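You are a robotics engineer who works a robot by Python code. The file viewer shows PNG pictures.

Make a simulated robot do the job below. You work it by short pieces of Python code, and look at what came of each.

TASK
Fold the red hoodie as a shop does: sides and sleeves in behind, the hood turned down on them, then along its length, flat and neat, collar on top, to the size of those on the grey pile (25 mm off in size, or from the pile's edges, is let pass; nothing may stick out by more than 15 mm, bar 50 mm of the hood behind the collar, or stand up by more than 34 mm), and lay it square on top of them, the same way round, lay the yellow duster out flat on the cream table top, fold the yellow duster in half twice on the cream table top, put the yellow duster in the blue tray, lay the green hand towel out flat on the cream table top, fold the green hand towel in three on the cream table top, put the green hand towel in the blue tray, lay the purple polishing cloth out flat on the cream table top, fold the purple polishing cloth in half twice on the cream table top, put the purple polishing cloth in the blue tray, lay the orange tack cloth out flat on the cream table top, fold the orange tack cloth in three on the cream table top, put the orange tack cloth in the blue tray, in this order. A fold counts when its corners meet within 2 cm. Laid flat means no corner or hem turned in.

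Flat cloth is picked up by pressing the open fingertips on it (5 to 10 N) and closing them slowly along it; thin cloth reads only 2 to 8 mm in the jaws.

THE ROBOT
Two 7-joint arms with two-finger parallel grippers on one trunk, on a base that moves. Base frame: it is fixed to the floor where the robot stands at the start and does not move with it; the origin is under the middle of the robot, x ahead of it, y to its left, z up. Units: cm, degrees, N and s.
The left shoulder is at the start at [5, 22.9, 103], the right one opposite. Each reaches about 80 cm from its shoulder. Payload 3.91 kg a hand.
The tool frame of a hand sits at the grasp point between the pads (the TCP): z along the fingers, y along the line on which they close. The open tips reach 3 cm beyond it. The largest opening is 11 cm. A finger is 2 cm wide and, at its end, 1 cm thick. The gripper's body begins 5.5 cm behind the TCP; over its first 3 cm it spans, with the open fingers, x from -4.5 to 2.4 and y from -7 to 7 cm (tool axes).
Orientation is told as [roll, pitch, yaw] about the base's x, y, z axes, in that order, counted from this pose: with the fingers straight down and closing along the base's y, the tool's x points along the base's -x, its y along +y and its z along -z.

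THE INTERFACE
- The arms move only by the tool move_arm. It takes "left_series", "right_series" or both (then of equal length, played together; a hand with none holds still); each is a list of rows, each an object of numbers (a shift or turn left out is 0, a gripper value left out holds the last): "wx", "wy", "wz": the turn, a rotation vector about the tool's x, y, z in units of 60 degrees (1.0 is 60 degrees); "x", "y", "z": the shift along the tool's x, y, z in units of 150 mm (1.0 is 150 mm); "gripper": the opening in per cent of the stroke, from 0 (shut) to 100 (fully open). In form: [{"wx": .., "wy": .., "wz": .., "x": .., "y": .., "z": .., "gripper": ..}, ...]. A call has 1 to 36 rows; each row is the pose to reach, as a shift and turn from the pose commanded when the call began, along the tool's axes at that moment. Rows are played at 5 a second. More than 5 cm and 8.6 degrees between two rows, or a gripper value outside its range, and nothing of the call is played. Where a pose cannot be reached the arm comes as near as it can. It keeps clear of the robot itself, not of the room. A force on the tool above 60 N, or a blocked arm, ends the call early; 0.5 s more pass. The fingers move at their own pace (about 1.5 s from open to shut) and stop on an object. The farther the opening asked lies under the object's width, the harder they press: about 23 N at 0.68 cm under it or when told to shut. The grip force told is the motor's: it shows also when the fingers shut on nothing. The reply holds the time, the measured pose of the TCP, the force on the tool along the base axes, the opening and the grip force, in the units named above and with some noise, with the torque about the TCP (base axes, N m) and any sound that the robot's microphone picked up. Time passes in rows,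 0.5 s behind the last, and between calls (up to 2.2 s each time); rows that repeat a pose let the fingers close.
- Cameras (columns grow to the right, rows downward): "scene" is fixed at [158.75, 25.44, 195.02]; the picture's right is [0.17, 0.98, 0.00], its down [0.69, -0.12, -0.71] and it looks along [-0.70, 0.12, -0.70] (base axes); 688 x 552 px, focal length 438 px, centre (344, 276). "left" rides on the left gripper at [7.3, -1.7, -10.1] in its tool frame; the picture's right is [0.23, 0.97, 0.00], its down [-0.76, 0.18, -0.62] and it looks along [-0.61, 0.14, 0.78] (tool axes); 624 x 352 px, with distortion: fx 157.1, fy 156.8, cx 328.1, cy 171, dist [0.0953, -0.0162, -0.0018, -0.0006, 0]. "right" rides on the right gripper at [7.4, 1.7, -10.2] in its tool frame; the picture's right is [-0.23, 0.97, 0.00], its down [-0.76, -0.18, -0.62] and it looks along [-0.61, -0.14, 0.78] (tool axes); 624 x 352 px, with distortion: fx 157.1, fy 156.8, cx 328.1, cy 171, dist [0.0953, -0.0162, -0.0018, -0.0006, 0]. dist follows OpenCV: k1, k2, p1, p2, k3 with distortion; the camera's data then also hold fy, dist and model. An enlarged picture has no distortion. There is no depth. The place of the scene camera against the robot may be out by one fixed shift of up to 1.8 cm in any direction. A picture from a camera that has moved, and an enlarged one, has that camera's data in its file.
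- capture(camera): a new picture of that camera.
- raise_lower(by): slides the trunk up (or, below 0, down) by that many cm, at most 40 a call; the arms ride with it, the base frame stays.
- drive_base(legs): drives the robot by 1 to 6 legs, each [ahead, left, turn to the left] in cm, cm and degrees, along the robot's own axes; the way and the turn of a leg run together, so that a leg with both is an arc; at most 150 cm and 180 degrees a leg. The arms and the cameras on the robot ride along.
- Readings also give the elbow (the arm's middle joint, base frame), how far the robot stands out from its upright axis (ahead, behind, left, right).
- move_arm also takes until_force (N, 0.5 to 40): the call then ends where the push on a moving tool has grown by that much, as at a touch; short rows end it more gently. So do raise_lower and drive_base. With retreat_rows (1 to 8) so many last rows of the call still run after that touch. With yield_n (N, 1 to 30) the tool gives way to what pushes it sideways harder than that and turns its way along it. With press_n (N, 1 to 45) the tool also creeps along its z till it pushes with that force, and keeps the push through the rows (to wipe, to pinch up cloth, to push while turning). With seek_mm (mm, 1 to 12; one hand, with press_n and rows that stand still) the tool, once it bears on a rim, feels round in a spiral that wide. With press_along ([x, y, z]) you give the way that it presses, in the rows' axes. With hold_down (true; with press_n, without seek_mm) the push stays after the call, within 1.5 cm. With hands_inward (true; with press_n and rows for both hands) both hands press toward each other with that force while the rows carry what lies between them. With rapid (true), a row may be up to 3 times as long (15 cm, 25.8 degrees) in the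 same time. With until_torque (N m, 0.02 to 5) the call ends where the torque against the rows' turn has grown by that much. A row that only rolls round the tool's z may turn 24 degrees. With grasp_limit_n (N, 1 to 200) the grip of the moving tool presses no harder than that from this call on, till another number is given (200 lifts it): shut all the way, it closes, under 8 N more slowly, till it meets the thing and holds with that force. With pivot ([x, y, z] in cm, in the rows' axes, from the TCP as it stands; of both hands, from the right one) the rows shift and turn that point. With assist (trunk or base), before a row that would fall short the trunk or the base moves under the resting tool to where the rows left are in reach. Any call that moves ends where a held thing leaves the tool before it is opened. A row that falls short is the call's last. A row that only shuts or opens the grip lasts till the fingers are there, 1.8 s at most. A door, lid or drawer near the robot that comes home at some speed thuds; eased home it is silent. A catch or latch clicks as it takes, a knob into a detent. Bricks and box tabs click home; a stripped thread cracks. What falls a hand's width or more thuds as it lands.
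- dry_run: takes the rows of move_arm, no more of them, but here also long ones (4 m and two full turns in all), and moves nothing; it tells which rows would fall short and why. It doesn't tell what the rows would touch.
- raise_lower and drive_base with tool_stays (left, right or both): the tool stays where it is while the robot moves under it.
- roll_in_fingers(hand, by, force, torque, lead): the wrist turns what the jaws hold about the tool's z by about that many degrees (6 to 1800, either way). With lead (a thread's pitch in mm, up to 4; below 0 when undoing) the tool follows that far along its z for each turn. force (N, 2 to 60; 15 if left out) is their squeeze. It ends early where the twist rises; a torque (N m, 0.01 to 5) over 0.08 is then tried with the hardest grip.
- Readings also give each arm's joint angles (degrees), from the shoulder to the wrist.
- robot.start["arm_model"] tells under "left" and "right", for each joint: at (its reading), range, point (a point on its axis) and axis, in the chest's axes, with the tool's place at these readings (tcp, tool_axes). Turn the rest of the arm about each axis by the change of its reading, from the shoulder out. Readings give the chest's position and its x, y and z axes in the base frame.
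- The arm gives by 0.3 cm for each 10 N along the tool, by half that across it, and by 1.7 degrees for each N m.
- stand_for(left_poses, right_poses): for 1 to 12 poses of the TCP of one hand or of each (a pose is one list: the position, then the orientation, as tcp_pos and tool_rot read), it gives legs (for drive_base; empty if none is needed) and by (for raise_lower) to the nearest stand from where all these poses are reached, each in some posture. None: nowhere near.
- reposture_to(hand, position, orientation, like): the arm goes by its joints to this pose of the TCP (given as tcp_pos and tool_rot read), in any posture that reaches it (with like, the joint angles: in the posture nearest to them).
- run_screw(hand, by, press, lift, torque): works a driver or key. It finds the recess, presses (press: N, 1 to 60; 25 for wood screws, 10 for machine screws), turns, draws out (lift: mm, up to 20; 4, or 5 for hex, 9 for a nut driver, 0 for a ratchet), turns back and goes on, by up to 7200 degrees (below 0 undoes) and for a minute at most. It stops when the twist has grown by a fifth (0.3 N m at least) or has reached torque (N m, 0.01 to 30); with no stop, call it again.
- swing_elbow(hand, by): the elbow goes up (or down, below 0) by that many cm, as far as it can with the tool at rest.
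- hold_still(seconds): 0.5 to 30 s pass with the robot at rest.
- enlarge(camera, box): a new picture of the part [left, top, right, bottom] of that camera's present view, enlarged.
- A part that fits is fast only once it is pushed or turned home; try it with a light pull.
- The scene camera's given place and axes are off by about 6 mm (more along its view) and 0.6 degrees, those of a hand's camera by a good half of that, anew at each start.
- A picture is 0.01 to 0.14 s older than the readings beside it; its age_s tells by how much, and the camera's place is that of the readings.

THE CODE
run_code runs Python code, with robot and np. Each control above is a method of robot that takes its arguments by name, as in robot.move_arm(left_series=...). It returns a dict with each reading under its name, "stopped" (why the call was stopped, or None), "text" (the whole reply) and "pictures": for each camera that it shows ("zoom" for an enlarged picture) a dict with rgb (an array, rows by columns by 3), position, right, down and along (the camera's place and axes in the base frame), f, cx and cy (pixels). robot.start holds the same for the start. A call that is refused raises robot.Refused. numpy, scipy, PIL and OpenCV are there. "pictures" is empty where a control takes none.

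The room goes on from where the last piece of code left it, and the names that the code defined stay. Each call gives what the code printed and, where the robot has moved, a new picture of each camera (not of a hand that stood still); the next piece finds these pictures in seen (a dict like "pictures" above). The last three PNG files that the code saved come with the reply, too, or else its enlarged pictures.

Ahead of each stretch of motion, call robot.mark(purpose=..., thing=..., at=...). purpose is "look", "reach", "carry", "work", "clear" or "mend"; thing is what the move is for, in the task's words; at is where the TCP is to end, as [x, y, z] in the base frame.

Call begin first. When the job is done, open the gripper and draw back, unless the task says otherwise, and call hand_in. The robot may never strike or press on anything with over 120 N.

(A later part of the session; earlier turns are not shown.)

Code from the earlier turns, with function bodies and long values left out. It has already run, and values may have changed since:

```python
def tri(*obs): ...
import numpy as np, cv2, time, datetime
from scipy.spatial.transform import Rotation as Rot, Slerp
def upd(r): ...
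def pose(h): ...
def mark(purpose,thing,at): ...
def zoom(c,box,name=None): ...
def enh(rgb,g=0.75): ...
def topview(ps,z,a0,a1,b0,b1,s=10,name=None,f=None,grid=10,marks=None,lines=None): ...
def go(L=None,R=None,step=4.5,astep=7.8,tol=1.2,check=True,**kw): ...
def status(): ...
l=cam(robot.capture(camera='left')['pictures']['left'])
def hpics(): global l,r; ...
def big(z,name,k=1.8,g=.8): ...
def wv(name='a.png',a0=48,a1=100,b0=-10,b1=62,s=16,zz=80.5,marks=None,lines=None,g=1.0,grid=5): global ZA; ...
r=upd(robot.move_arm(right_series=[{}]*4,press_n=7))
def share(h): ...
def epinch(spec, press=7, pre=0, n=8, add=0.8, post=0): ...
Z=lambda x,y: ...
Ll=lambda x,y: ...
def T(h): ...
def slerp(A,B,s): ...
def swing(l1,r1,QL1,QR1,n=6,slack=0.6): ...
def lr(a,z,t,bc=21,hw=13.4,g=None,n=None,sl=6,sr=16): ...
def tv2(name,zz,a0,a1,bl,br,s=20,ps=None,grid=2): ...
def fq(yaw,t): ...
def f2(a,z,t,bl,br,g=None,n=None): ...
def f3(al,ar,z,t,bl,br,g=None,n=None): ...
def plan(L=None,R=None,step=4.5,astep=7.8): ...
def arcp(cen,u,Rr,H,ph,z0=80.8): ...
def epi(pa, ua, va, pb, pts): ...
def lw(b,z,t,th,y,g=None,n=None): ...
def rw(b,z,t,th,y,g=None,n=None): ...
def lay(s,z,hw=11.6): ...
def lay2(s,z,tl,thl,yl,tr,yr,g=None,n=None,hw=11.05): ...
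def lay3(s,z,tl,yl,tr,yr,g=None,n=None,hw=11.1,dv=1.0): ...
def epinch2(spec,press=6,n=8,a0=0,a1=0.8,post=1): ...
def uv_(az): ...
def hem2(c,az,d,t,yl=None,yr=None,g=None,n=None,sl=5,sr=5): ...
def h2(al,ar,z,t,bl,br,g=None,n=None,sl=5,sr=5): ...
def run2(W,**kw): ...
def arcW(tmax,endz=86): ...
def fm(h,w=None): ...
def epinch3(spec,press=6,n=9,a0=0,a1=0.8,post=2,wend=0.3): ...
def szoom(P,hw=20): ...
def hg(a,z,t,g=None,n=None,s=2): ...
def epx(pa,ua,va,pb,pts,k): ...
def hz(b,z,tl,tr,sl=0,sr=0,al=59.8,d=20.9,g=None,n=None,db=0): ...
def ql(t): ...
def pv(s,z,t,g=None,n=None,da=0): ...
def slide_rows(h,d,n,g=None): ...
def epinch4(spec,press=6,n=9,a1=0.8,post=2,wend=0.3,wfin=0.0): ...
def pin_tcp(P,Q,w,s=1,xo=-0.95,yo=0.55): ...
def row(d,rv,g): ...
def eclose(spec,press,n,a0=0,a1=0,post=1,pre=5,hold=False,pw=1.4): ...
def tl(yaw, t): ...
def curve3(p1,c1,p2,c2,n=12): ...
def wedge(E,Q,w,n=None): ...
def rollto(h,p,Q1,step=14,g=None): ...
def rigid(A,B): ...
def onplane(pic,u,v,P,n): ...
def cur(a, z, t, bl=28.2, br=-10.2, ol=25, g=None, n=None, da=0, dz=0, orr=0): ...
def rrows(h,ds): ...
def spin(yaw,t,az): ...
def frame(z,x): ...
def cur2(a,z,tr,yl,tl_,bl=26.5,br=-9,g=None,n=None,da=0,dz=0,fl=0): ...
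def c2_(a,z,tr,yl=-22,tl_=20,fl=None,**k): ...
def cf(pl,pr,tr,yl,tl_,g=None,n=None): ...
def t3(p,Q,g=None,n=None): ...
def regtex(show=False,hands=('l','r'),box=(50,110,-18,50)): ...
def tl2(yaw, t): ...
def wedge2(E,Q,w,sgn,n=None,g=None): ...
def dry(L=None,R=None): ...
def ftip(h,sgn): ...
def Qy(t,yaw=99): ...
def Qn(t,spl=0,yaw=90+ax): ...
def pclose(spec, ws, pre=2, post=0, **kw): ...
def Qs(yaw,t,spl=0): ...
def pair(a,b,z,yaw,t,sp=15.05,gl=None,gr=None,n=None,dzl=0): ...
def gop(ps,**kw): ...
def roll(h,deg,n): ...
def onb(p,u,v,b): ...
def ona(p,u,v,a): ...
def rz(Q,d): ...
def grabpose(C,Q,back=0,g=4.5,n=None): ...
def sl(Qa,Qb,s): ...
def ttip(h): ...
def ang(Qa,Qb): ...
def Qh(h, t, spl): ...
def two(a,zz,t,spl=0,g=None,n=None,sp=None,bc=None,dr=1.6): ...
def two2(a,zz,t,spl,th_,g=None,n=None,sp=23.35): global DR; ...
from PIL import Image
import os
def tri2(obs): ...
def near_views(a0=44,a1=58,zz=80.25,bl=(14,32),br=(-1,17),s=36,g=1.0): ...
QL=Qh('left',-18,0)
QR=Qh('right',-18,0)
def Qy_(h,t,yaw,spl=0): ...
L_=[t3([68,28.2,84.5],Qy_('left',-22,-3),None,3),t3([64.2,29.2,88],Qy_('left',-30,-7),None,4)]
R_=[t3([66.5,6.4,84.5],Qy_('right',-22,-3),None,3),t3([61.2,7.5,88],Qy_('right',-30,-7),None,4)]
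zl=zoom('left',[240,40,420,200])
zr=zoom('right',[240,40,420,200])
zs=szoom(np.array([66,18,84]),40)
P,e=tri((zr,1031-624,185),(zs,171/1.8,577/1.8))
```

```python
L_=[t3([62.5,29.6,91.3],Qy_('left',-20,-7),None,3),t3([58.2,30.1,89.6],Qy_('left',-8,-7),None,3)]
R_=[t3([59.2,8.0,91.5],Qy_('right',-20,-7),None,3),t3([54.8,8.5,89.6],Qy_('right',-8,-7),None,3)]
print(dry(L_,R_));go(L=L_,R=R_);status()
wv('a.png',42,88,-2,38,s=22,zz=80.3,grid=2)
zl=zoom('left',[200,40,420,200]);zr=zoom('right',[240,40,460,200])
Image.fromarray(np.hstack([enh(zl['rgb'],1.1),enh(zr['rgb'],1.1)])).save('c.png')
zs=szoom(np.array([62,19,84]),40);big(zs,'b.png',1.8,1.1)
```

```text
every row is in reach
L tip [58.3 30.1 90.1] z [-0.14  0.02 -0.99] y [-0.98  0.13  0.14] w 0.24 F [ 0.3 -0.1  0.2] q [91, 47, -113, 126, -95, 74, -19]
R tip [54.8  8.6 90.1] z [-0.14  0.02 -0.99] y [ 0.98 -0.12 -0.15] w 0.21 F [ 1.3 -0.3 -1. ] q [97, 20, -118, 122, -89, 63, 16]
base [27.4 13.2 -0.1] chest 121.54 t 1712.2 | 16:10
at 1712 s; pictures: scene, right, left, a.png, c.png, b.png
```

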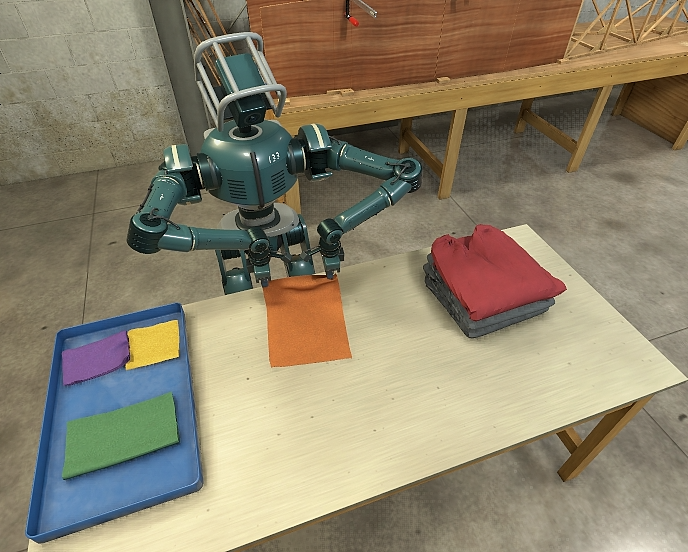

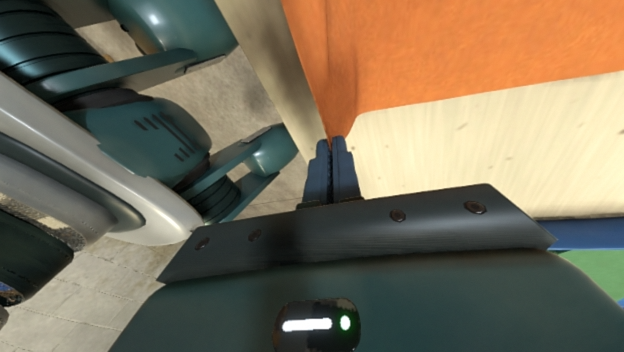

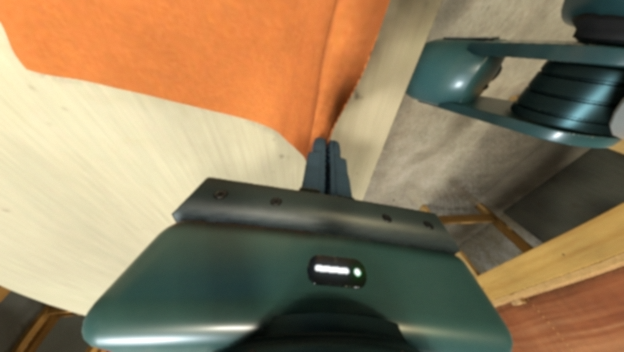

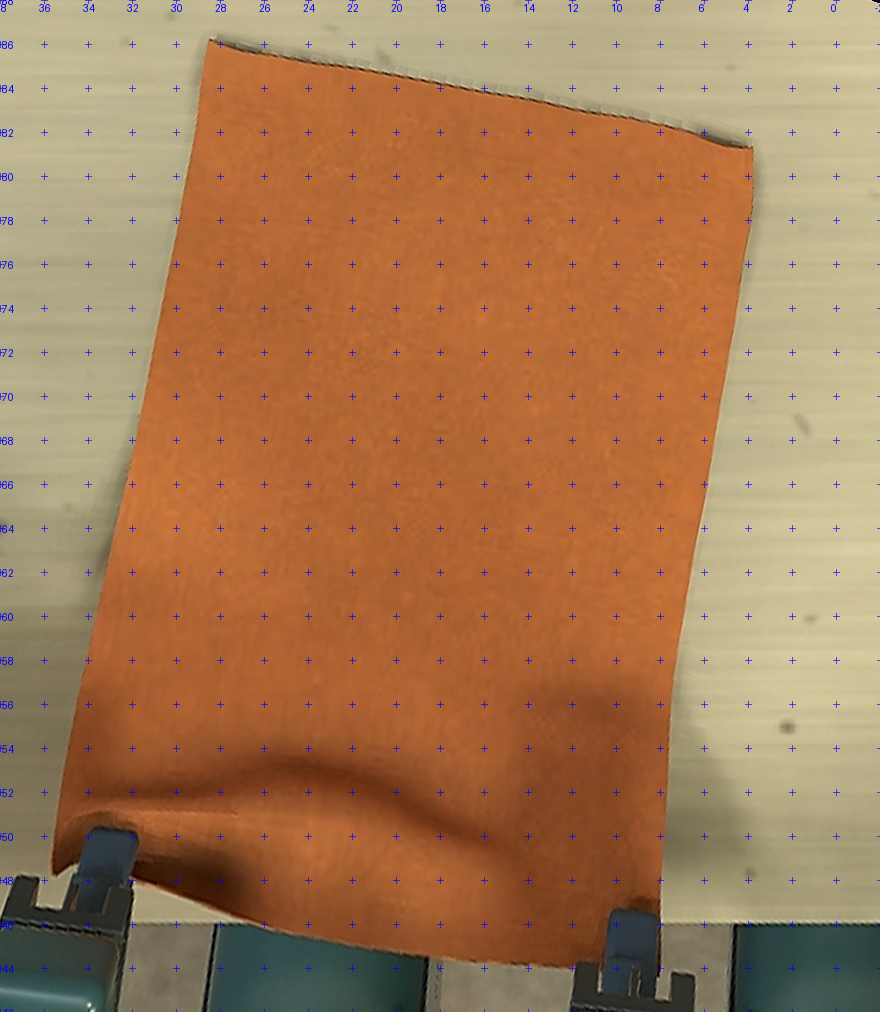

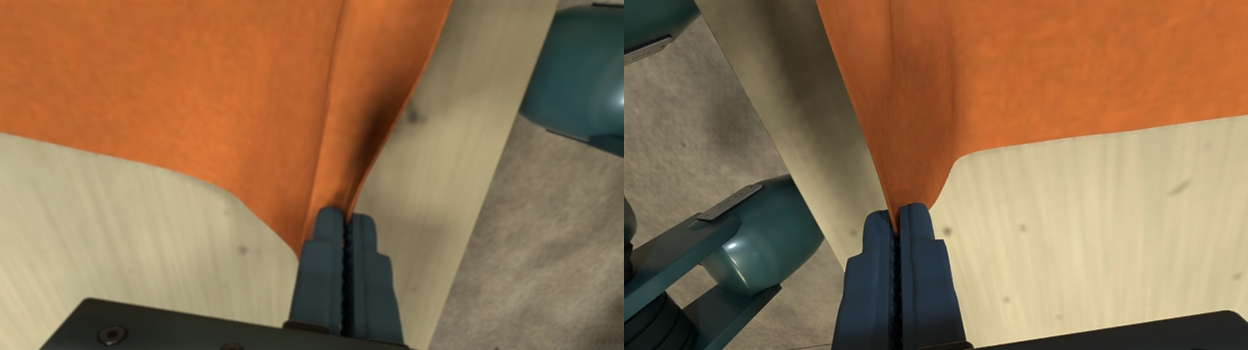

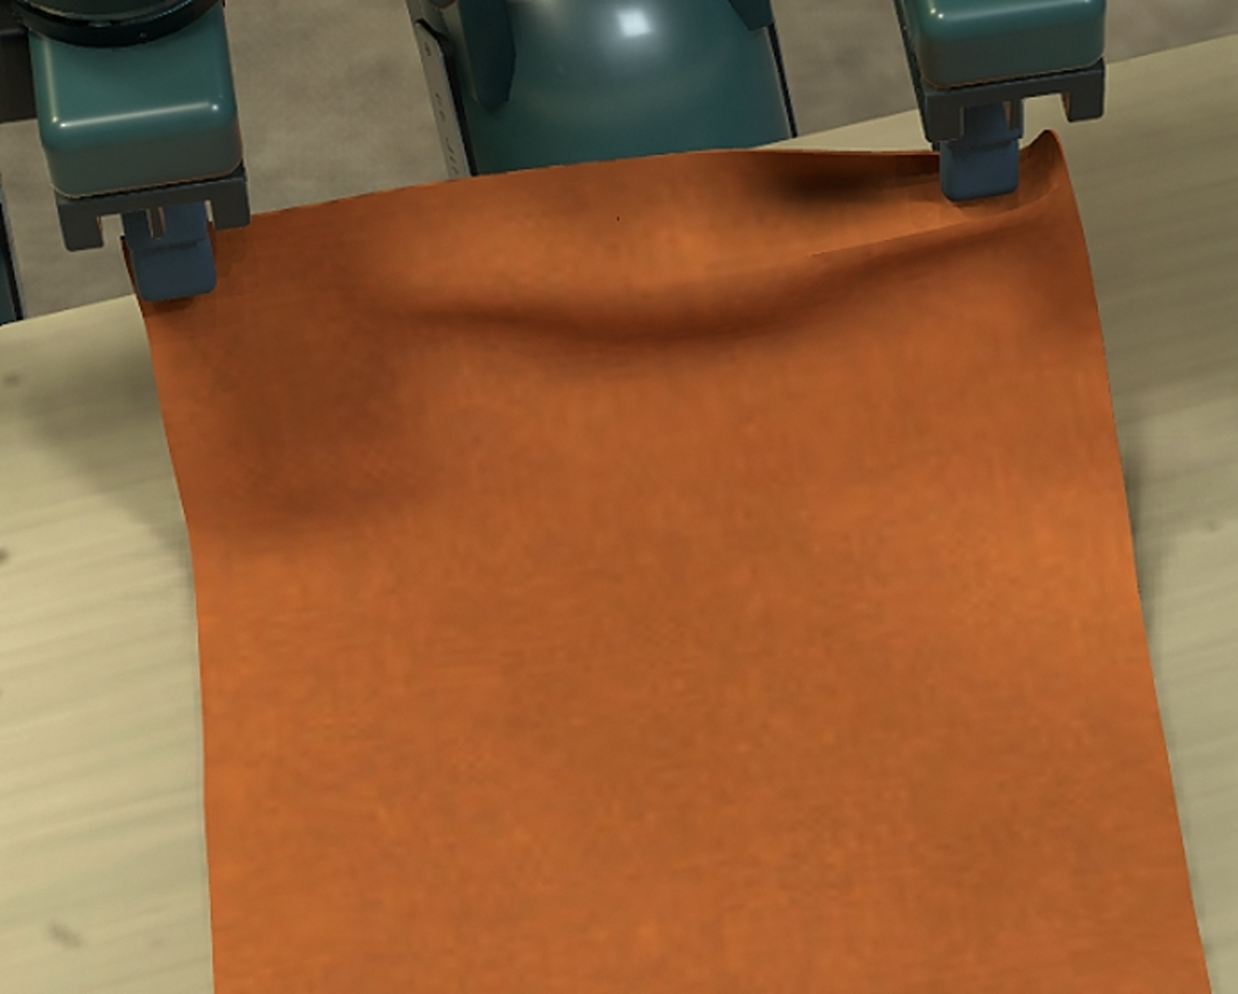

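```python
yw=-10.2;uu=np.array([np.cos(np.radians(yw)),np.sin(np.radians(yw)),0]);vv=np.array([-uu[1],uu[0],0])
FC=np.array([60.8,20.3,80.2])-0.6*vv
mark('work','orange tack cloth: fold the near third forward',[68.3,18.4,84.3])
Rp=[(0.5,9.6,-12,3),(4.5,7.8,-17,3),(7.3,4.6,-21,3),(8.5,1.3,-22,3)];Lp=[(0,8.9),(3.6,7.0),(5.9,4.2),(6.9,1.3)]
L_=[t3(FC+10.85*vv+x*uu+[0,0,z_],Qy_('left',q[2],-8),None,q[3]) for (x,z_),q in zip(Lp,Rp)]
R_=[t3(FC-10.85*vv+x*uu+[0,0,z_],Qy_('right',t,-8),None,n) for x,z_,t,n in Rp]
go(L=L_,R=R_);status()
wv('a.png',52,90,-2,38,s=24,zz=80.3,grid=2)
zl=zoom('left',[240,40,420,200]);zr=zoom('right',[220,40,400,200])
Image.fromarray(np.hstack([enh(zl['rgb'],1.1),enh(zr['rgb'],1.1)])).save('b.png')
near_views(54,76,80.25,(22,38),(0,16),s=32)
```

```text
L tip [69.4 29.3 82. ] z [-0.37  0.06 -0.93] y [-0.92  0.13  0.37] w 0.24 F [-0.2 -0.9 -0.1] q [79, 27, -110, 79, -80, 80, -49]
R tip [67.3  7.5 82.1] z [-0.36  0.05 -0.93] y [ 0.92 -0.13 -0.37] w 0.21 F [0.7 0.9 2.3] q [82, 16, -115, 79, -71, 70, -26]
base [27.4 13.2 -0.1] chest 121.55 t 1715.2 | 16:12
at 1715 s; pictures: scene, right, left, a.png, b.png, c.png
```

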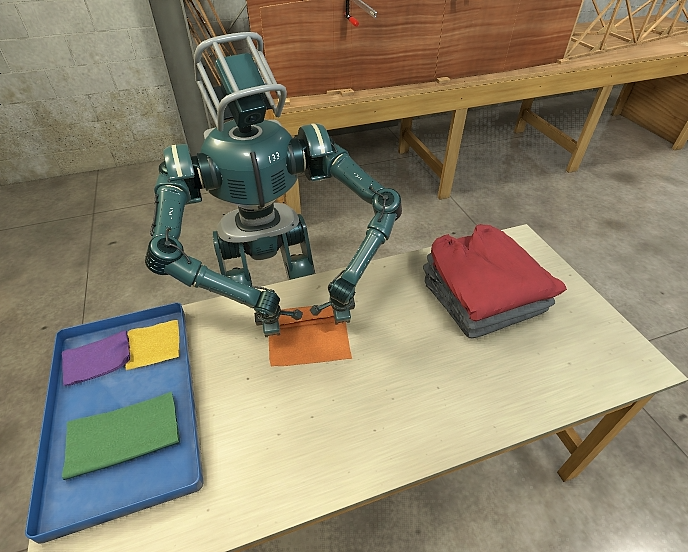

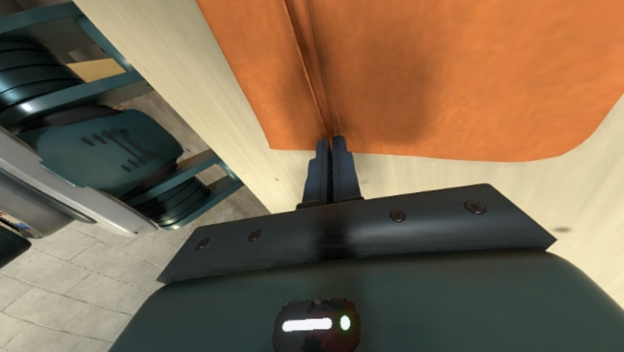

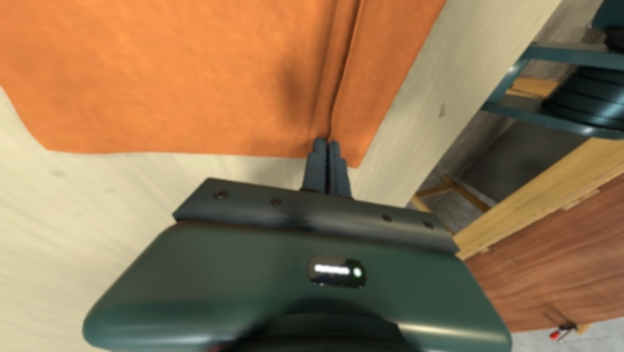

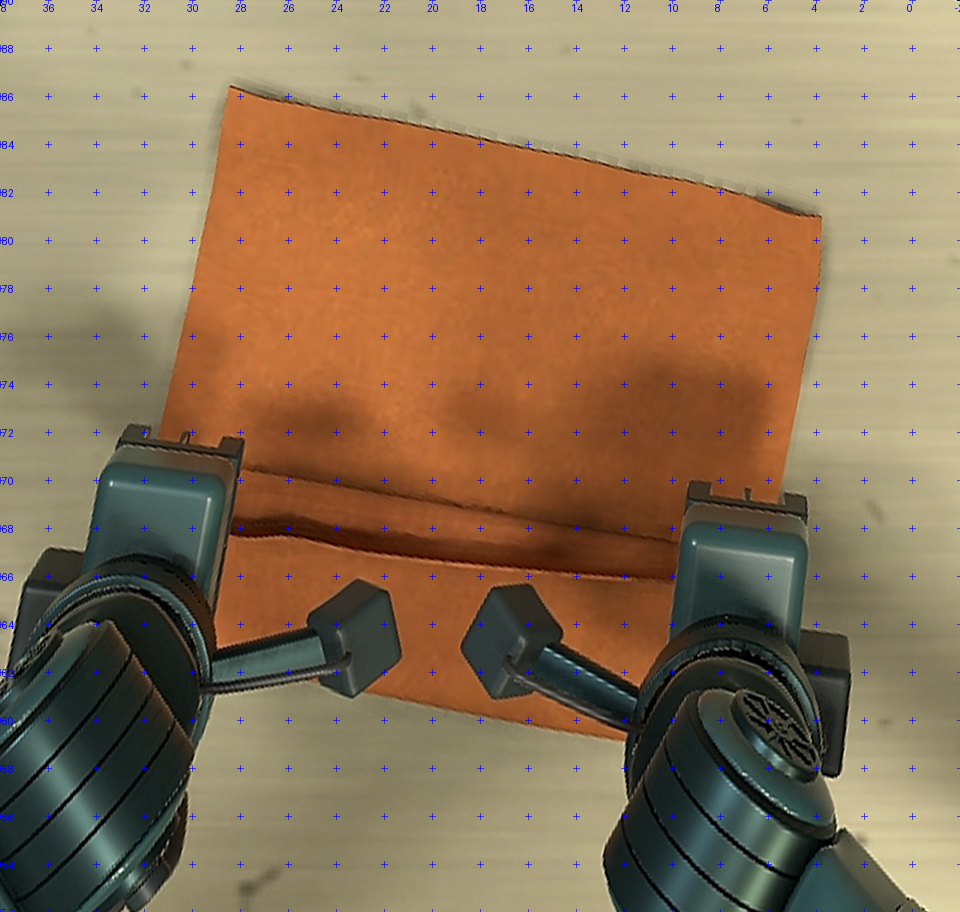

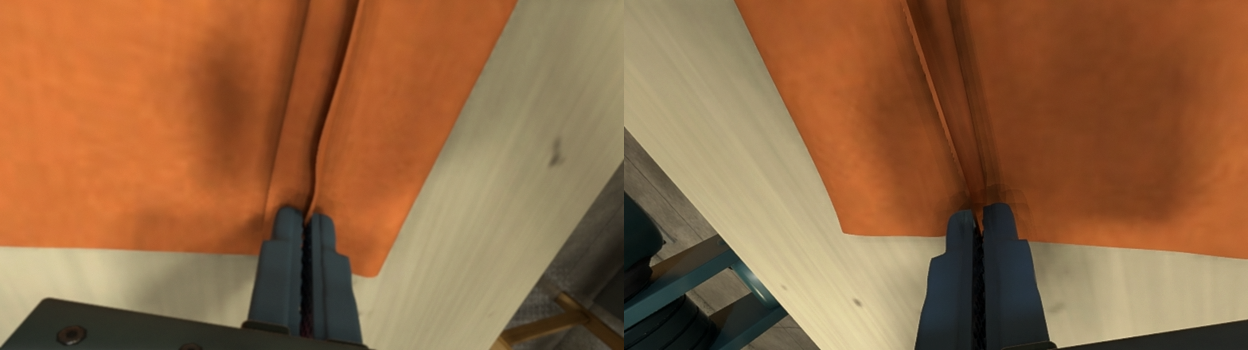

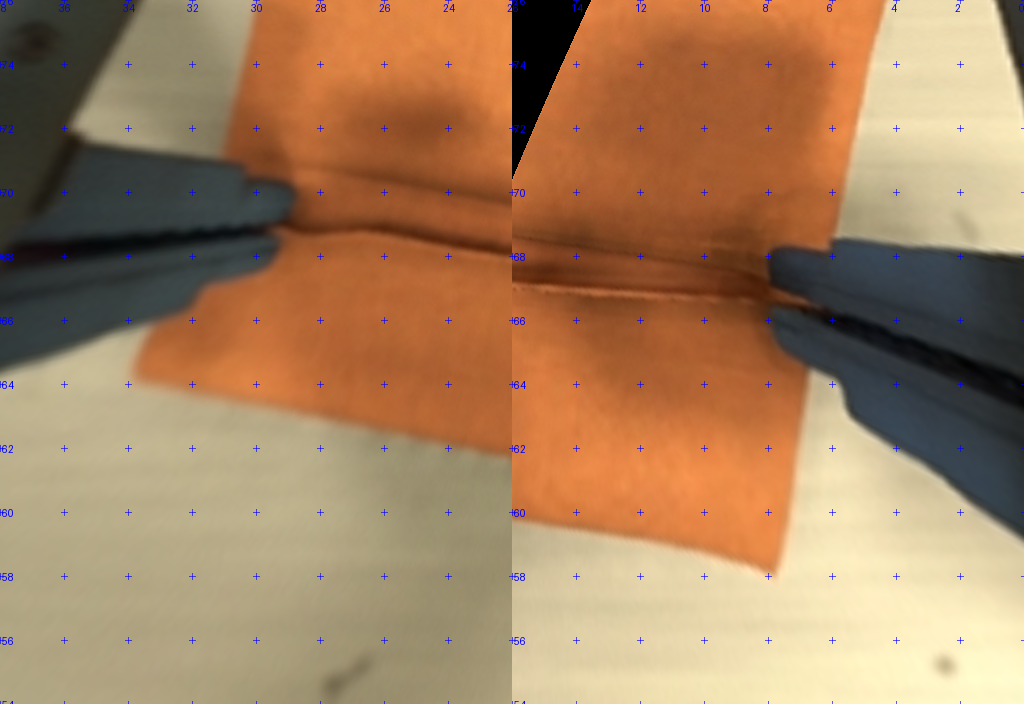

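```python
tl_,tr_=ttip('left'),ttip('right');print(tl_,tr_)
L_=[t3(tl_+0.7*uu+[0,0,0.8],Qy_('left',-25,-8),None,2),t3(tl_+2.2*uu+[0,0,0.9],Qy_('left',-29,-8),None,2),t3(tl_+3.6*uu+[0,0,-0.1],Qy_('left',-32,-8),None,2)]
R_=[t3(tr_+0.2*uu+[0,0,0.3],Qy_('right',-25,-8),None,2),t3(tr_+0.8*uu+[0,0,0.3],Qy_('right',-29,-8),None,2),t3(tr_+1.6*uu+[0,0,-0.2],Qy_('right',-32,-8),None,2)]
print(dry(L_,R_));go(L=L_,R=R_);status()
wv('a.png',52,90,-2,38,s=24,zz=80.3,grid=2)
zl=zoom('left',[240,40,420,200]);zr=zoom('right',[220,40,400,200])
Image.fromarray(np.hstack([enh(zl['rgb'],1.1),enh(zr['rgb'],1.1)])).save('b.png')
```

```text
[69.25838394 29.32171659 81.5045807 ] [67.13517048  7.52500184 81.64067479]
every row is in reach
L tip [73.3 28.6 81.8] z [-0.53  0.08 -0.85] y [-0.84  0.12  0.53] w 0.24 F [-0.5 -0.7  0. ] q [75, 14, -108, 49, -72, 93, -64]
R tip [69.   7.3 81.7] z [-0.52  0.07 -0.85] y [ 0.84 -0.12 -0.53] w 0.21 F [-0.6  0.4 -0.1] q [77, 11, -111, 60, -63, 81, -39]
base [27.4 13.2 -0.1] chest 121.55 t 1717.6 | 16:12
at 1718 s; pictures: scene, right, left, a.png, b.png
```

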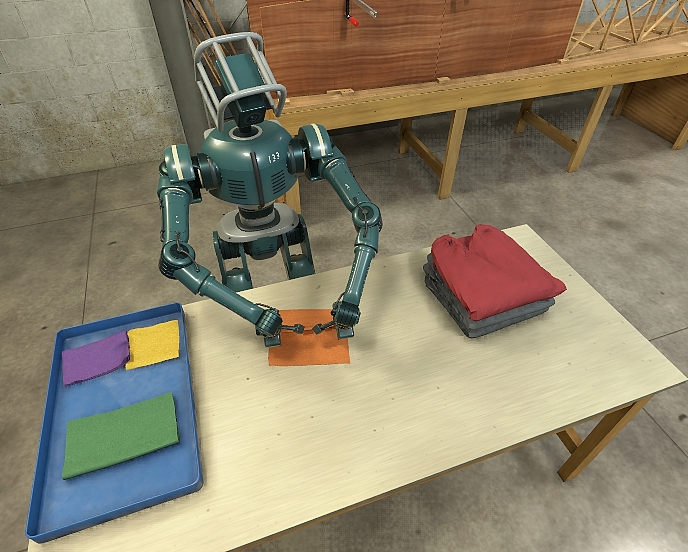

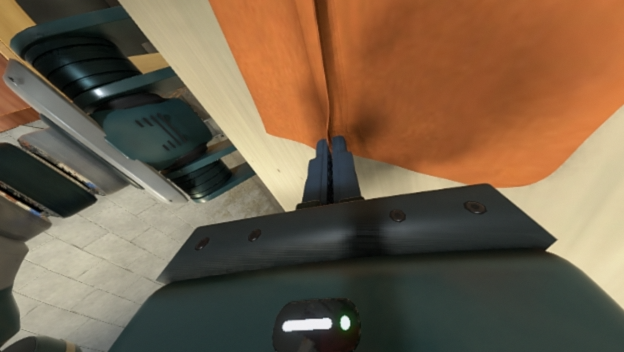

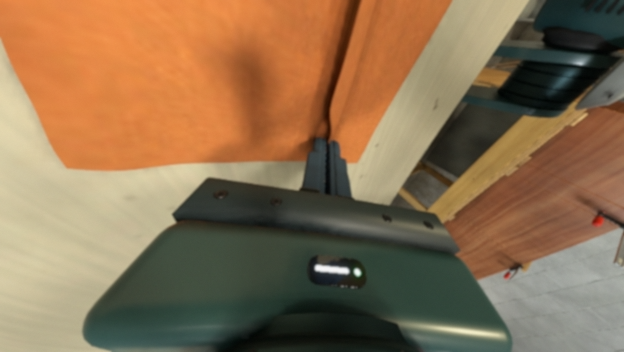

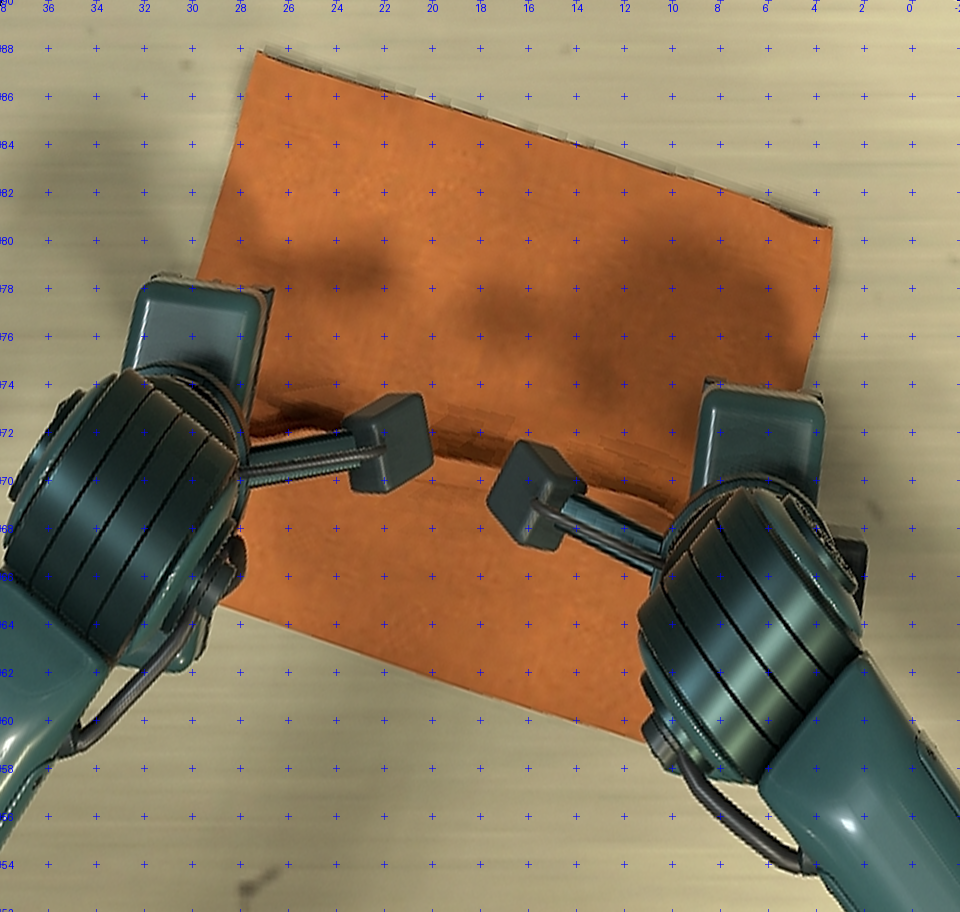

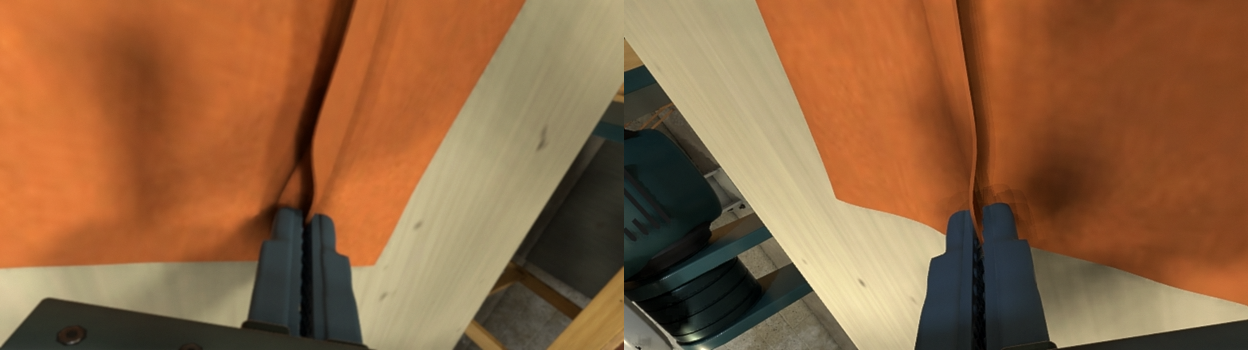

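```python
mark('clear','orange tack cloth',[72,18,93])
EL=ftip('left',-1);ER=ftip('right',1);QL=pose('left')[1];QR=pose('right')[1]
L_=[wedge2(EL,QL,2.6,1,4),wedge2(EL+1.5*uu+[0,0,1.0],QL,3.0,1,2),wedge2(EL+2.5*uu+[0,1,4],Qy_('left',-20,-12),3.4,1,2),t3([73,33,90],Qy_('left',0,-15),3.4,3)]
R_=[wedge2(ER,QR,2.6,-1,4),wedge2(ER+1.5*uu+[0,0,1.0],QR,3.0,-1,2),wedge2(ER+2.5*uu+[0,-1,4],Qy_('right',-20,-12),3.4,-1,2),t3([68,3,90],Qy_('right',0,-15),3.4,3)]
go(L=L_,R=R_);status()
wv('a.png',52,92,-2,38,s=24,zz=80.3,grid=2)
near_views(54,84,80.35,(18,38),(-2,18),s=28)
zs=szoom(np.array([68,18,81]),42);big(zs,'b.png',1.8,1.1)
```

```text
L tip [72.8 33.  90.5] z [ 0. -0. -1.] y [-0.97  0.26 -0.  ] w 3.36 F [-0.8 -0.6  0.7] q [91, 44, -110, 102, -93, 72, -47]
R tip [68.2  2.9 90.5] z [-0.  0. -1.] y [ 0.96 -0.26 -0.  ] w 3.38 F [-1.7  1.1 -0.1] q [100, 28, -120, 108, -89, 63, 2]
base [27.4 13.2 -0.2] chest 121.59 t 1720.3 | 16:13
at 1720 s; pictures: scene, right, left, a.png, c.png, b.png
```

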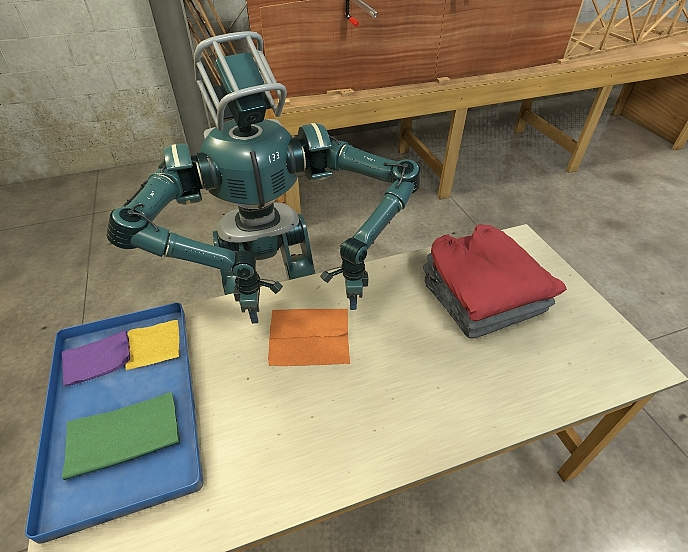

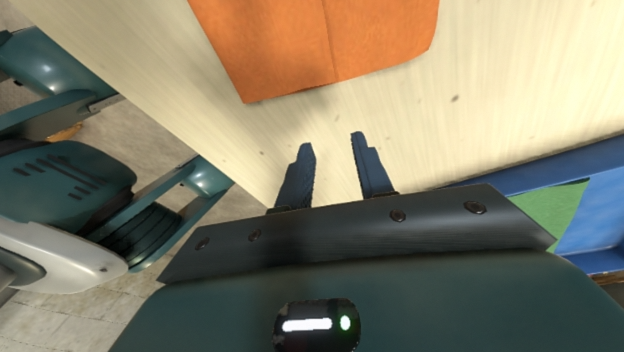

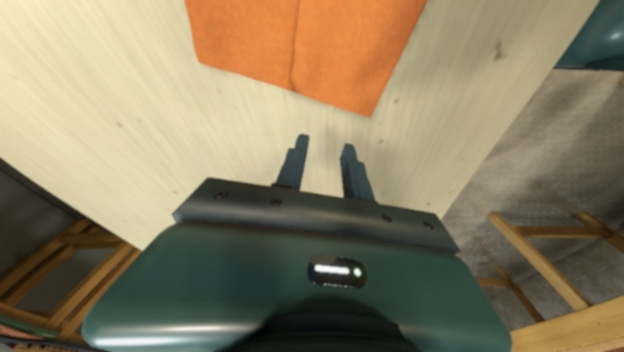

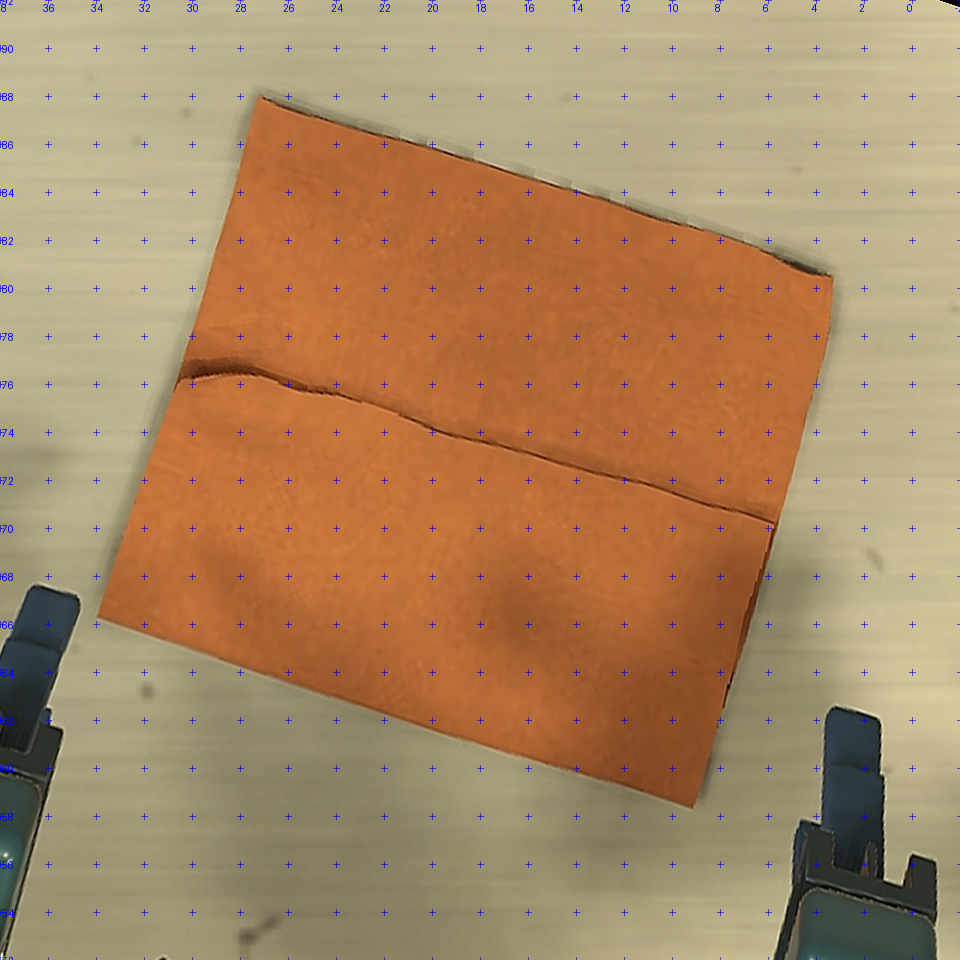

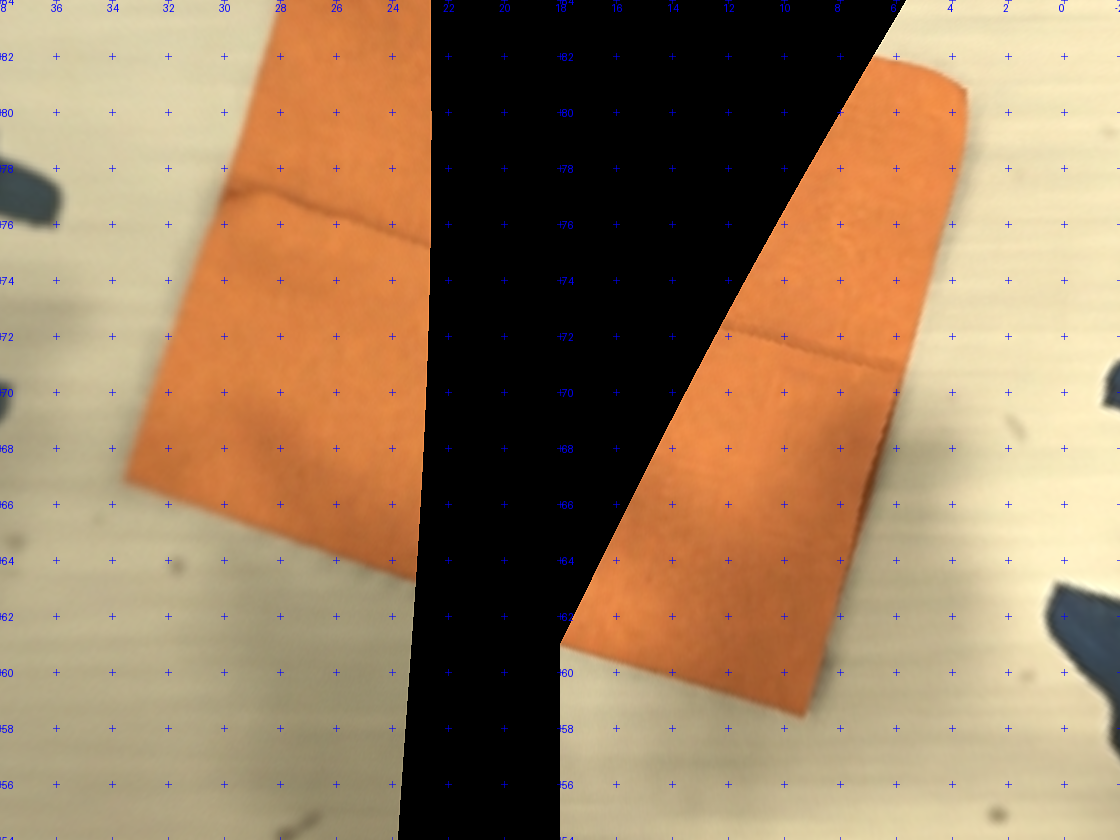

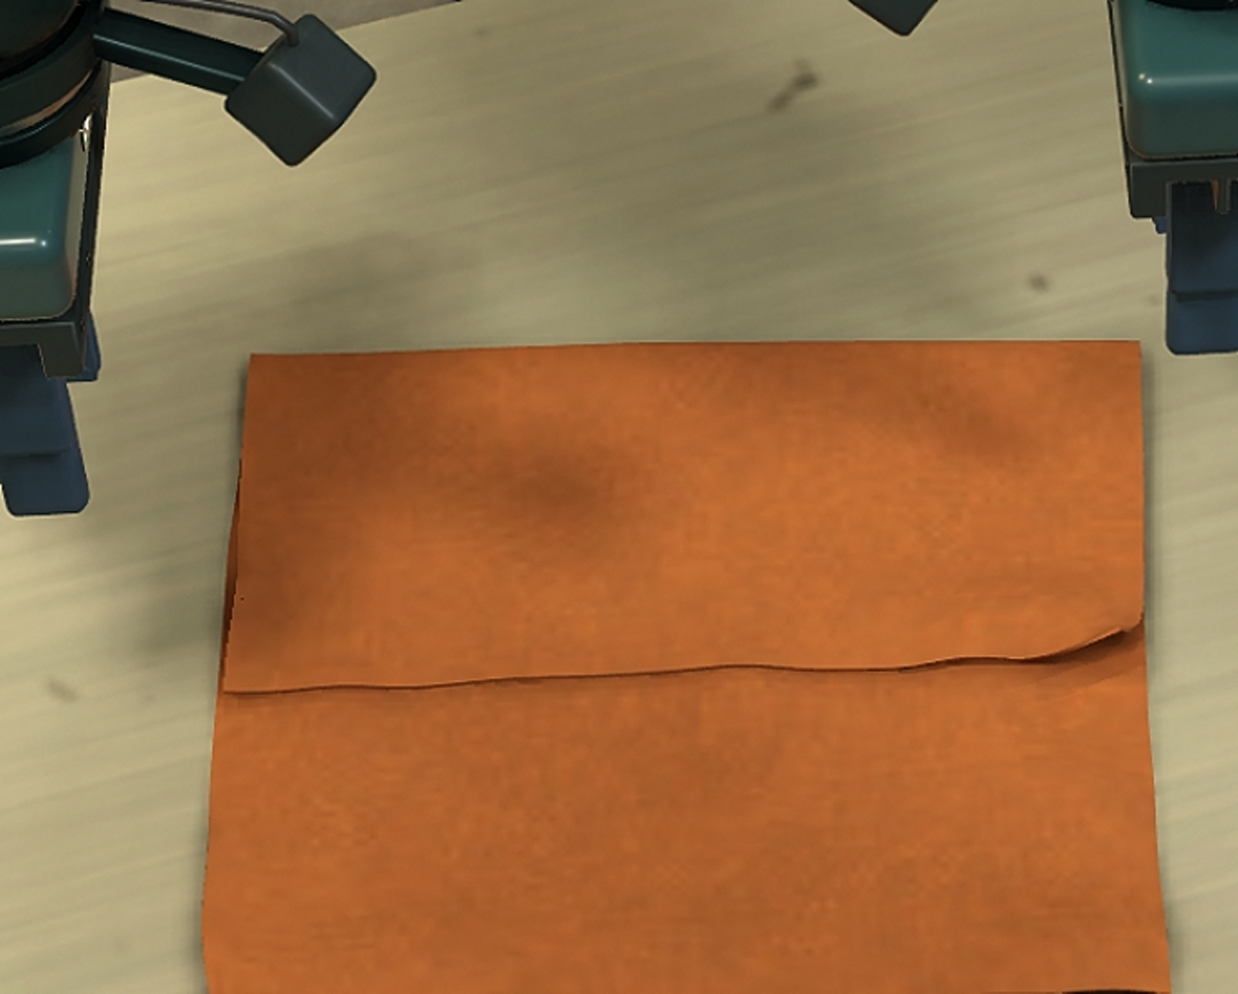

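```python
zl=zoom('left',[270,50,400,130]);zr=zoom('right',[220,40,350,120])
Image.fromarray(np.hstack([enh(zl['rgb'],1.0),enh(zr['rgb'],1.0)])).save('c.png')
z1=szoom(np.array([75,29.5,80.5]),8);z2=szoom(np.array([64,8,80.5]),16)
Image.fromarray(np.hstack([enh(z2['rgb'],1.1),enh(z1['rgb'],1.1)])).save('a.png')
print(zl['rgb'].shape)
```

```text
(350, 624, 3)
at 1720 s; pictures: c.png, a.png
```

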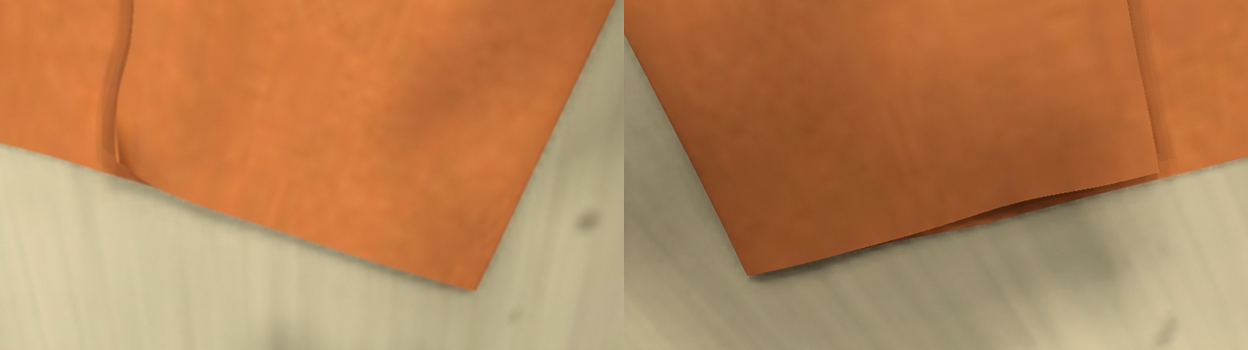

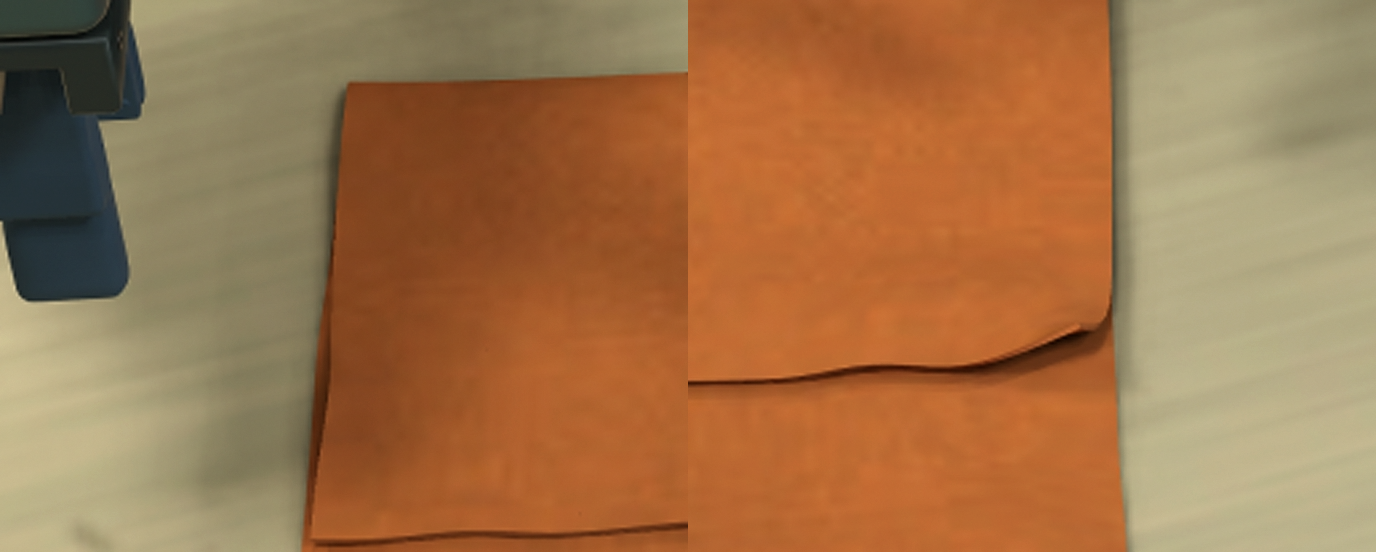

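```python
yw=-16.7;uu=np.array([np.cos(np.radians(yw)),np.sin(np.radians(yw)),0]);vv=np.array([-uu[1],uu[0],0])
CLf=np.array([88.1,26.9,0]);CRf=np.array([80.8,3.4,0])
mark('reach','orange tack cloth: far corners',[84.3,15.2,83.2])
upd(robot.raise_lower(by=-4.5))
pl=CLf-1.0*vv-0.15*uu;pr=CRf+1.0*vv-0.15*uu
L_=[t3(pl+[0,0,83.2],Qy_('left',-0.8,yw),2.5,6)];R_=[t3(pr+[0,0,83.2],Qy_('right',-0.8,yw),2.5,6)]
print(dry(L_,R_));go(L=L_,R=R_);status()
def views2(cL,cR,hw=7,zz=80.25,s=44,marksL=None,marksR=None):
    hpics()
    topview([l],zz,round(cL[0]-hw),round(cL[0]+hw),round(cL[1]-hw),round(cL[1]+hw),s=s,name='tl.png',f=lambda x:enh(x,1.0),grid=1 if hw<=5 else 2)
    topview([r],zz,round(cR[0]-hw),round(cR[0]+hw),round(cR[1]-hw),round(cR[1]+hw),s=s,name='tr.png',f=lambda x:enh(x,1.0),grid=1 if hw<=5 else 2)
    Image.fromarray(np.hstack([np.array(Image.open('tl.png').convert('RGB')),np.array(Image.open('tr.png').convert('RGB'))])).save('c.png')
    os.remove('tl.png');os.remove('tr.png')
views2(pl,pr,5,s=60)
print(pl,pr,ttip('left'),ttip('right'))
```

```text
every row is in reach
L tip [87.7 26.  83.7] z [-0.02 -0.   -1.  ] y [-0.96  0.29  0.02] w 2.43 F [0.2 0.1 0.4] q [82, 11, -103, 44, -84, 75, -74]
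R tip [80.8  4.3 83.7] z [-0.01  0.   -1.  ] y [ 0.96 -0.29 -0.01] w 2.53 F [ 0.3 -1.1 -0.6] q [90, 16, -115, 71, -81, 67, -21]
base [27.4 13.2 -0.1] chest 117.71 t 1723.1 | 16:16
[87.66896611 25.98528158  0.        ] [80.94368715  4.40092657  0.        ] [87.67922607 26.03918733 83.16071733] [80.75948862  4.27953869 83.170297  ]
at 1723 s; pictures: scene, right, left, c.png
```

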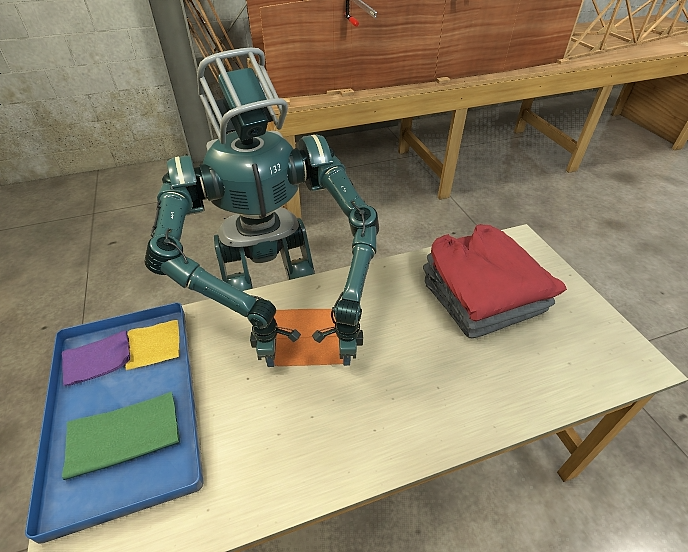

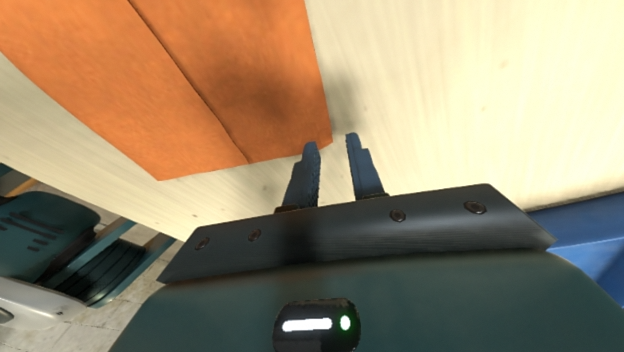

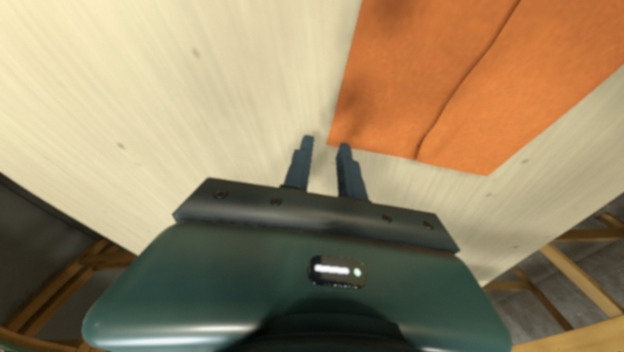

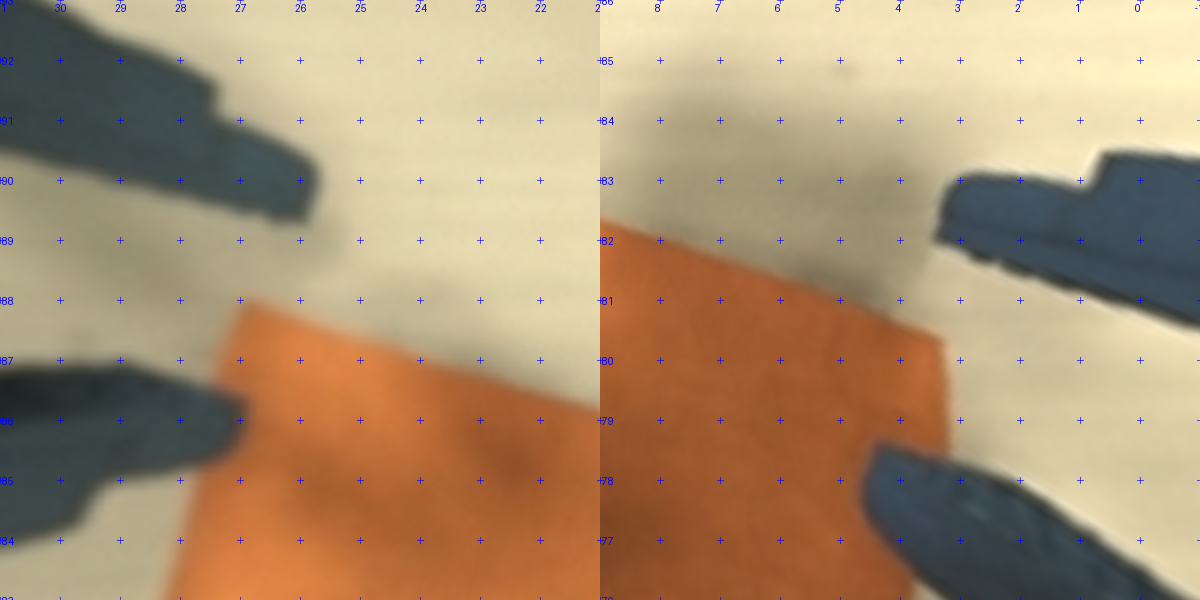

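```python
pl=np.array([87.6,25.98,0]);pr=np.array([80.7,4.3,0])
go(L=[t3(pl+[0,0,81],Qy_('left',-0.8,yw),None,2),t3(pl+[0,0,80.4],Qy_('left',-0.8,yw),None,2)],R=[t3(pr+[0,0,81],Qy_('right',-0.8,yw),None,2),t3(pr+[0,0,80.4],Qy_('right',-0.8,yw),None,2)])
print(ttip('left'),ttip('right'))
r_=eclose({'left':(2.5,0,-uu),'right':(2.5,0,-uu)},7,7,0,0.3,post=2,pre=4)
print(r_['stopped']);status();print(ttip('left'),ttip('right'))
zl=zoom('left',[270,90,390,190]);zr=zoom('right',[270,90,390,190]);zs=szoom(np.array([82,16,81]),40)
Image.fromarray(np.hstack([zl['rgb'],zr['rgb']])).save('a.png');big(zs,'c.png',1.8,1.0)
```

```text
[87.63435143 25.88131504 80.47018734] [80.66910066  4.45871612 80.47024217]
None
L tip [86.7 26.1 80.7] z [-0.    0.01 -1.  ] y [-0.96  0.29  0.01] w 0.16 F [ 2.1 -0.5  8.9] q [80, 12, -105, 46, -86, 72, -72]
R tip [79.8  4.7 80.7] z [-0.01  0.01 -1.  ] y [ 0.96 -0.28 -0.01] w 0.01 F [2.1 0.9 5.5] q [87, 16, -116, 71, -83, 64, -20]
base [27.4 13.2 -0.1] chest 117.63 t 1727.6 | 16:17
[86.70341122 26.07774164 80.17011423] [79.77448861  4.7085125  80.21033355]
at 1728 s; pictures: scene, right, left, a.png, c.png
```

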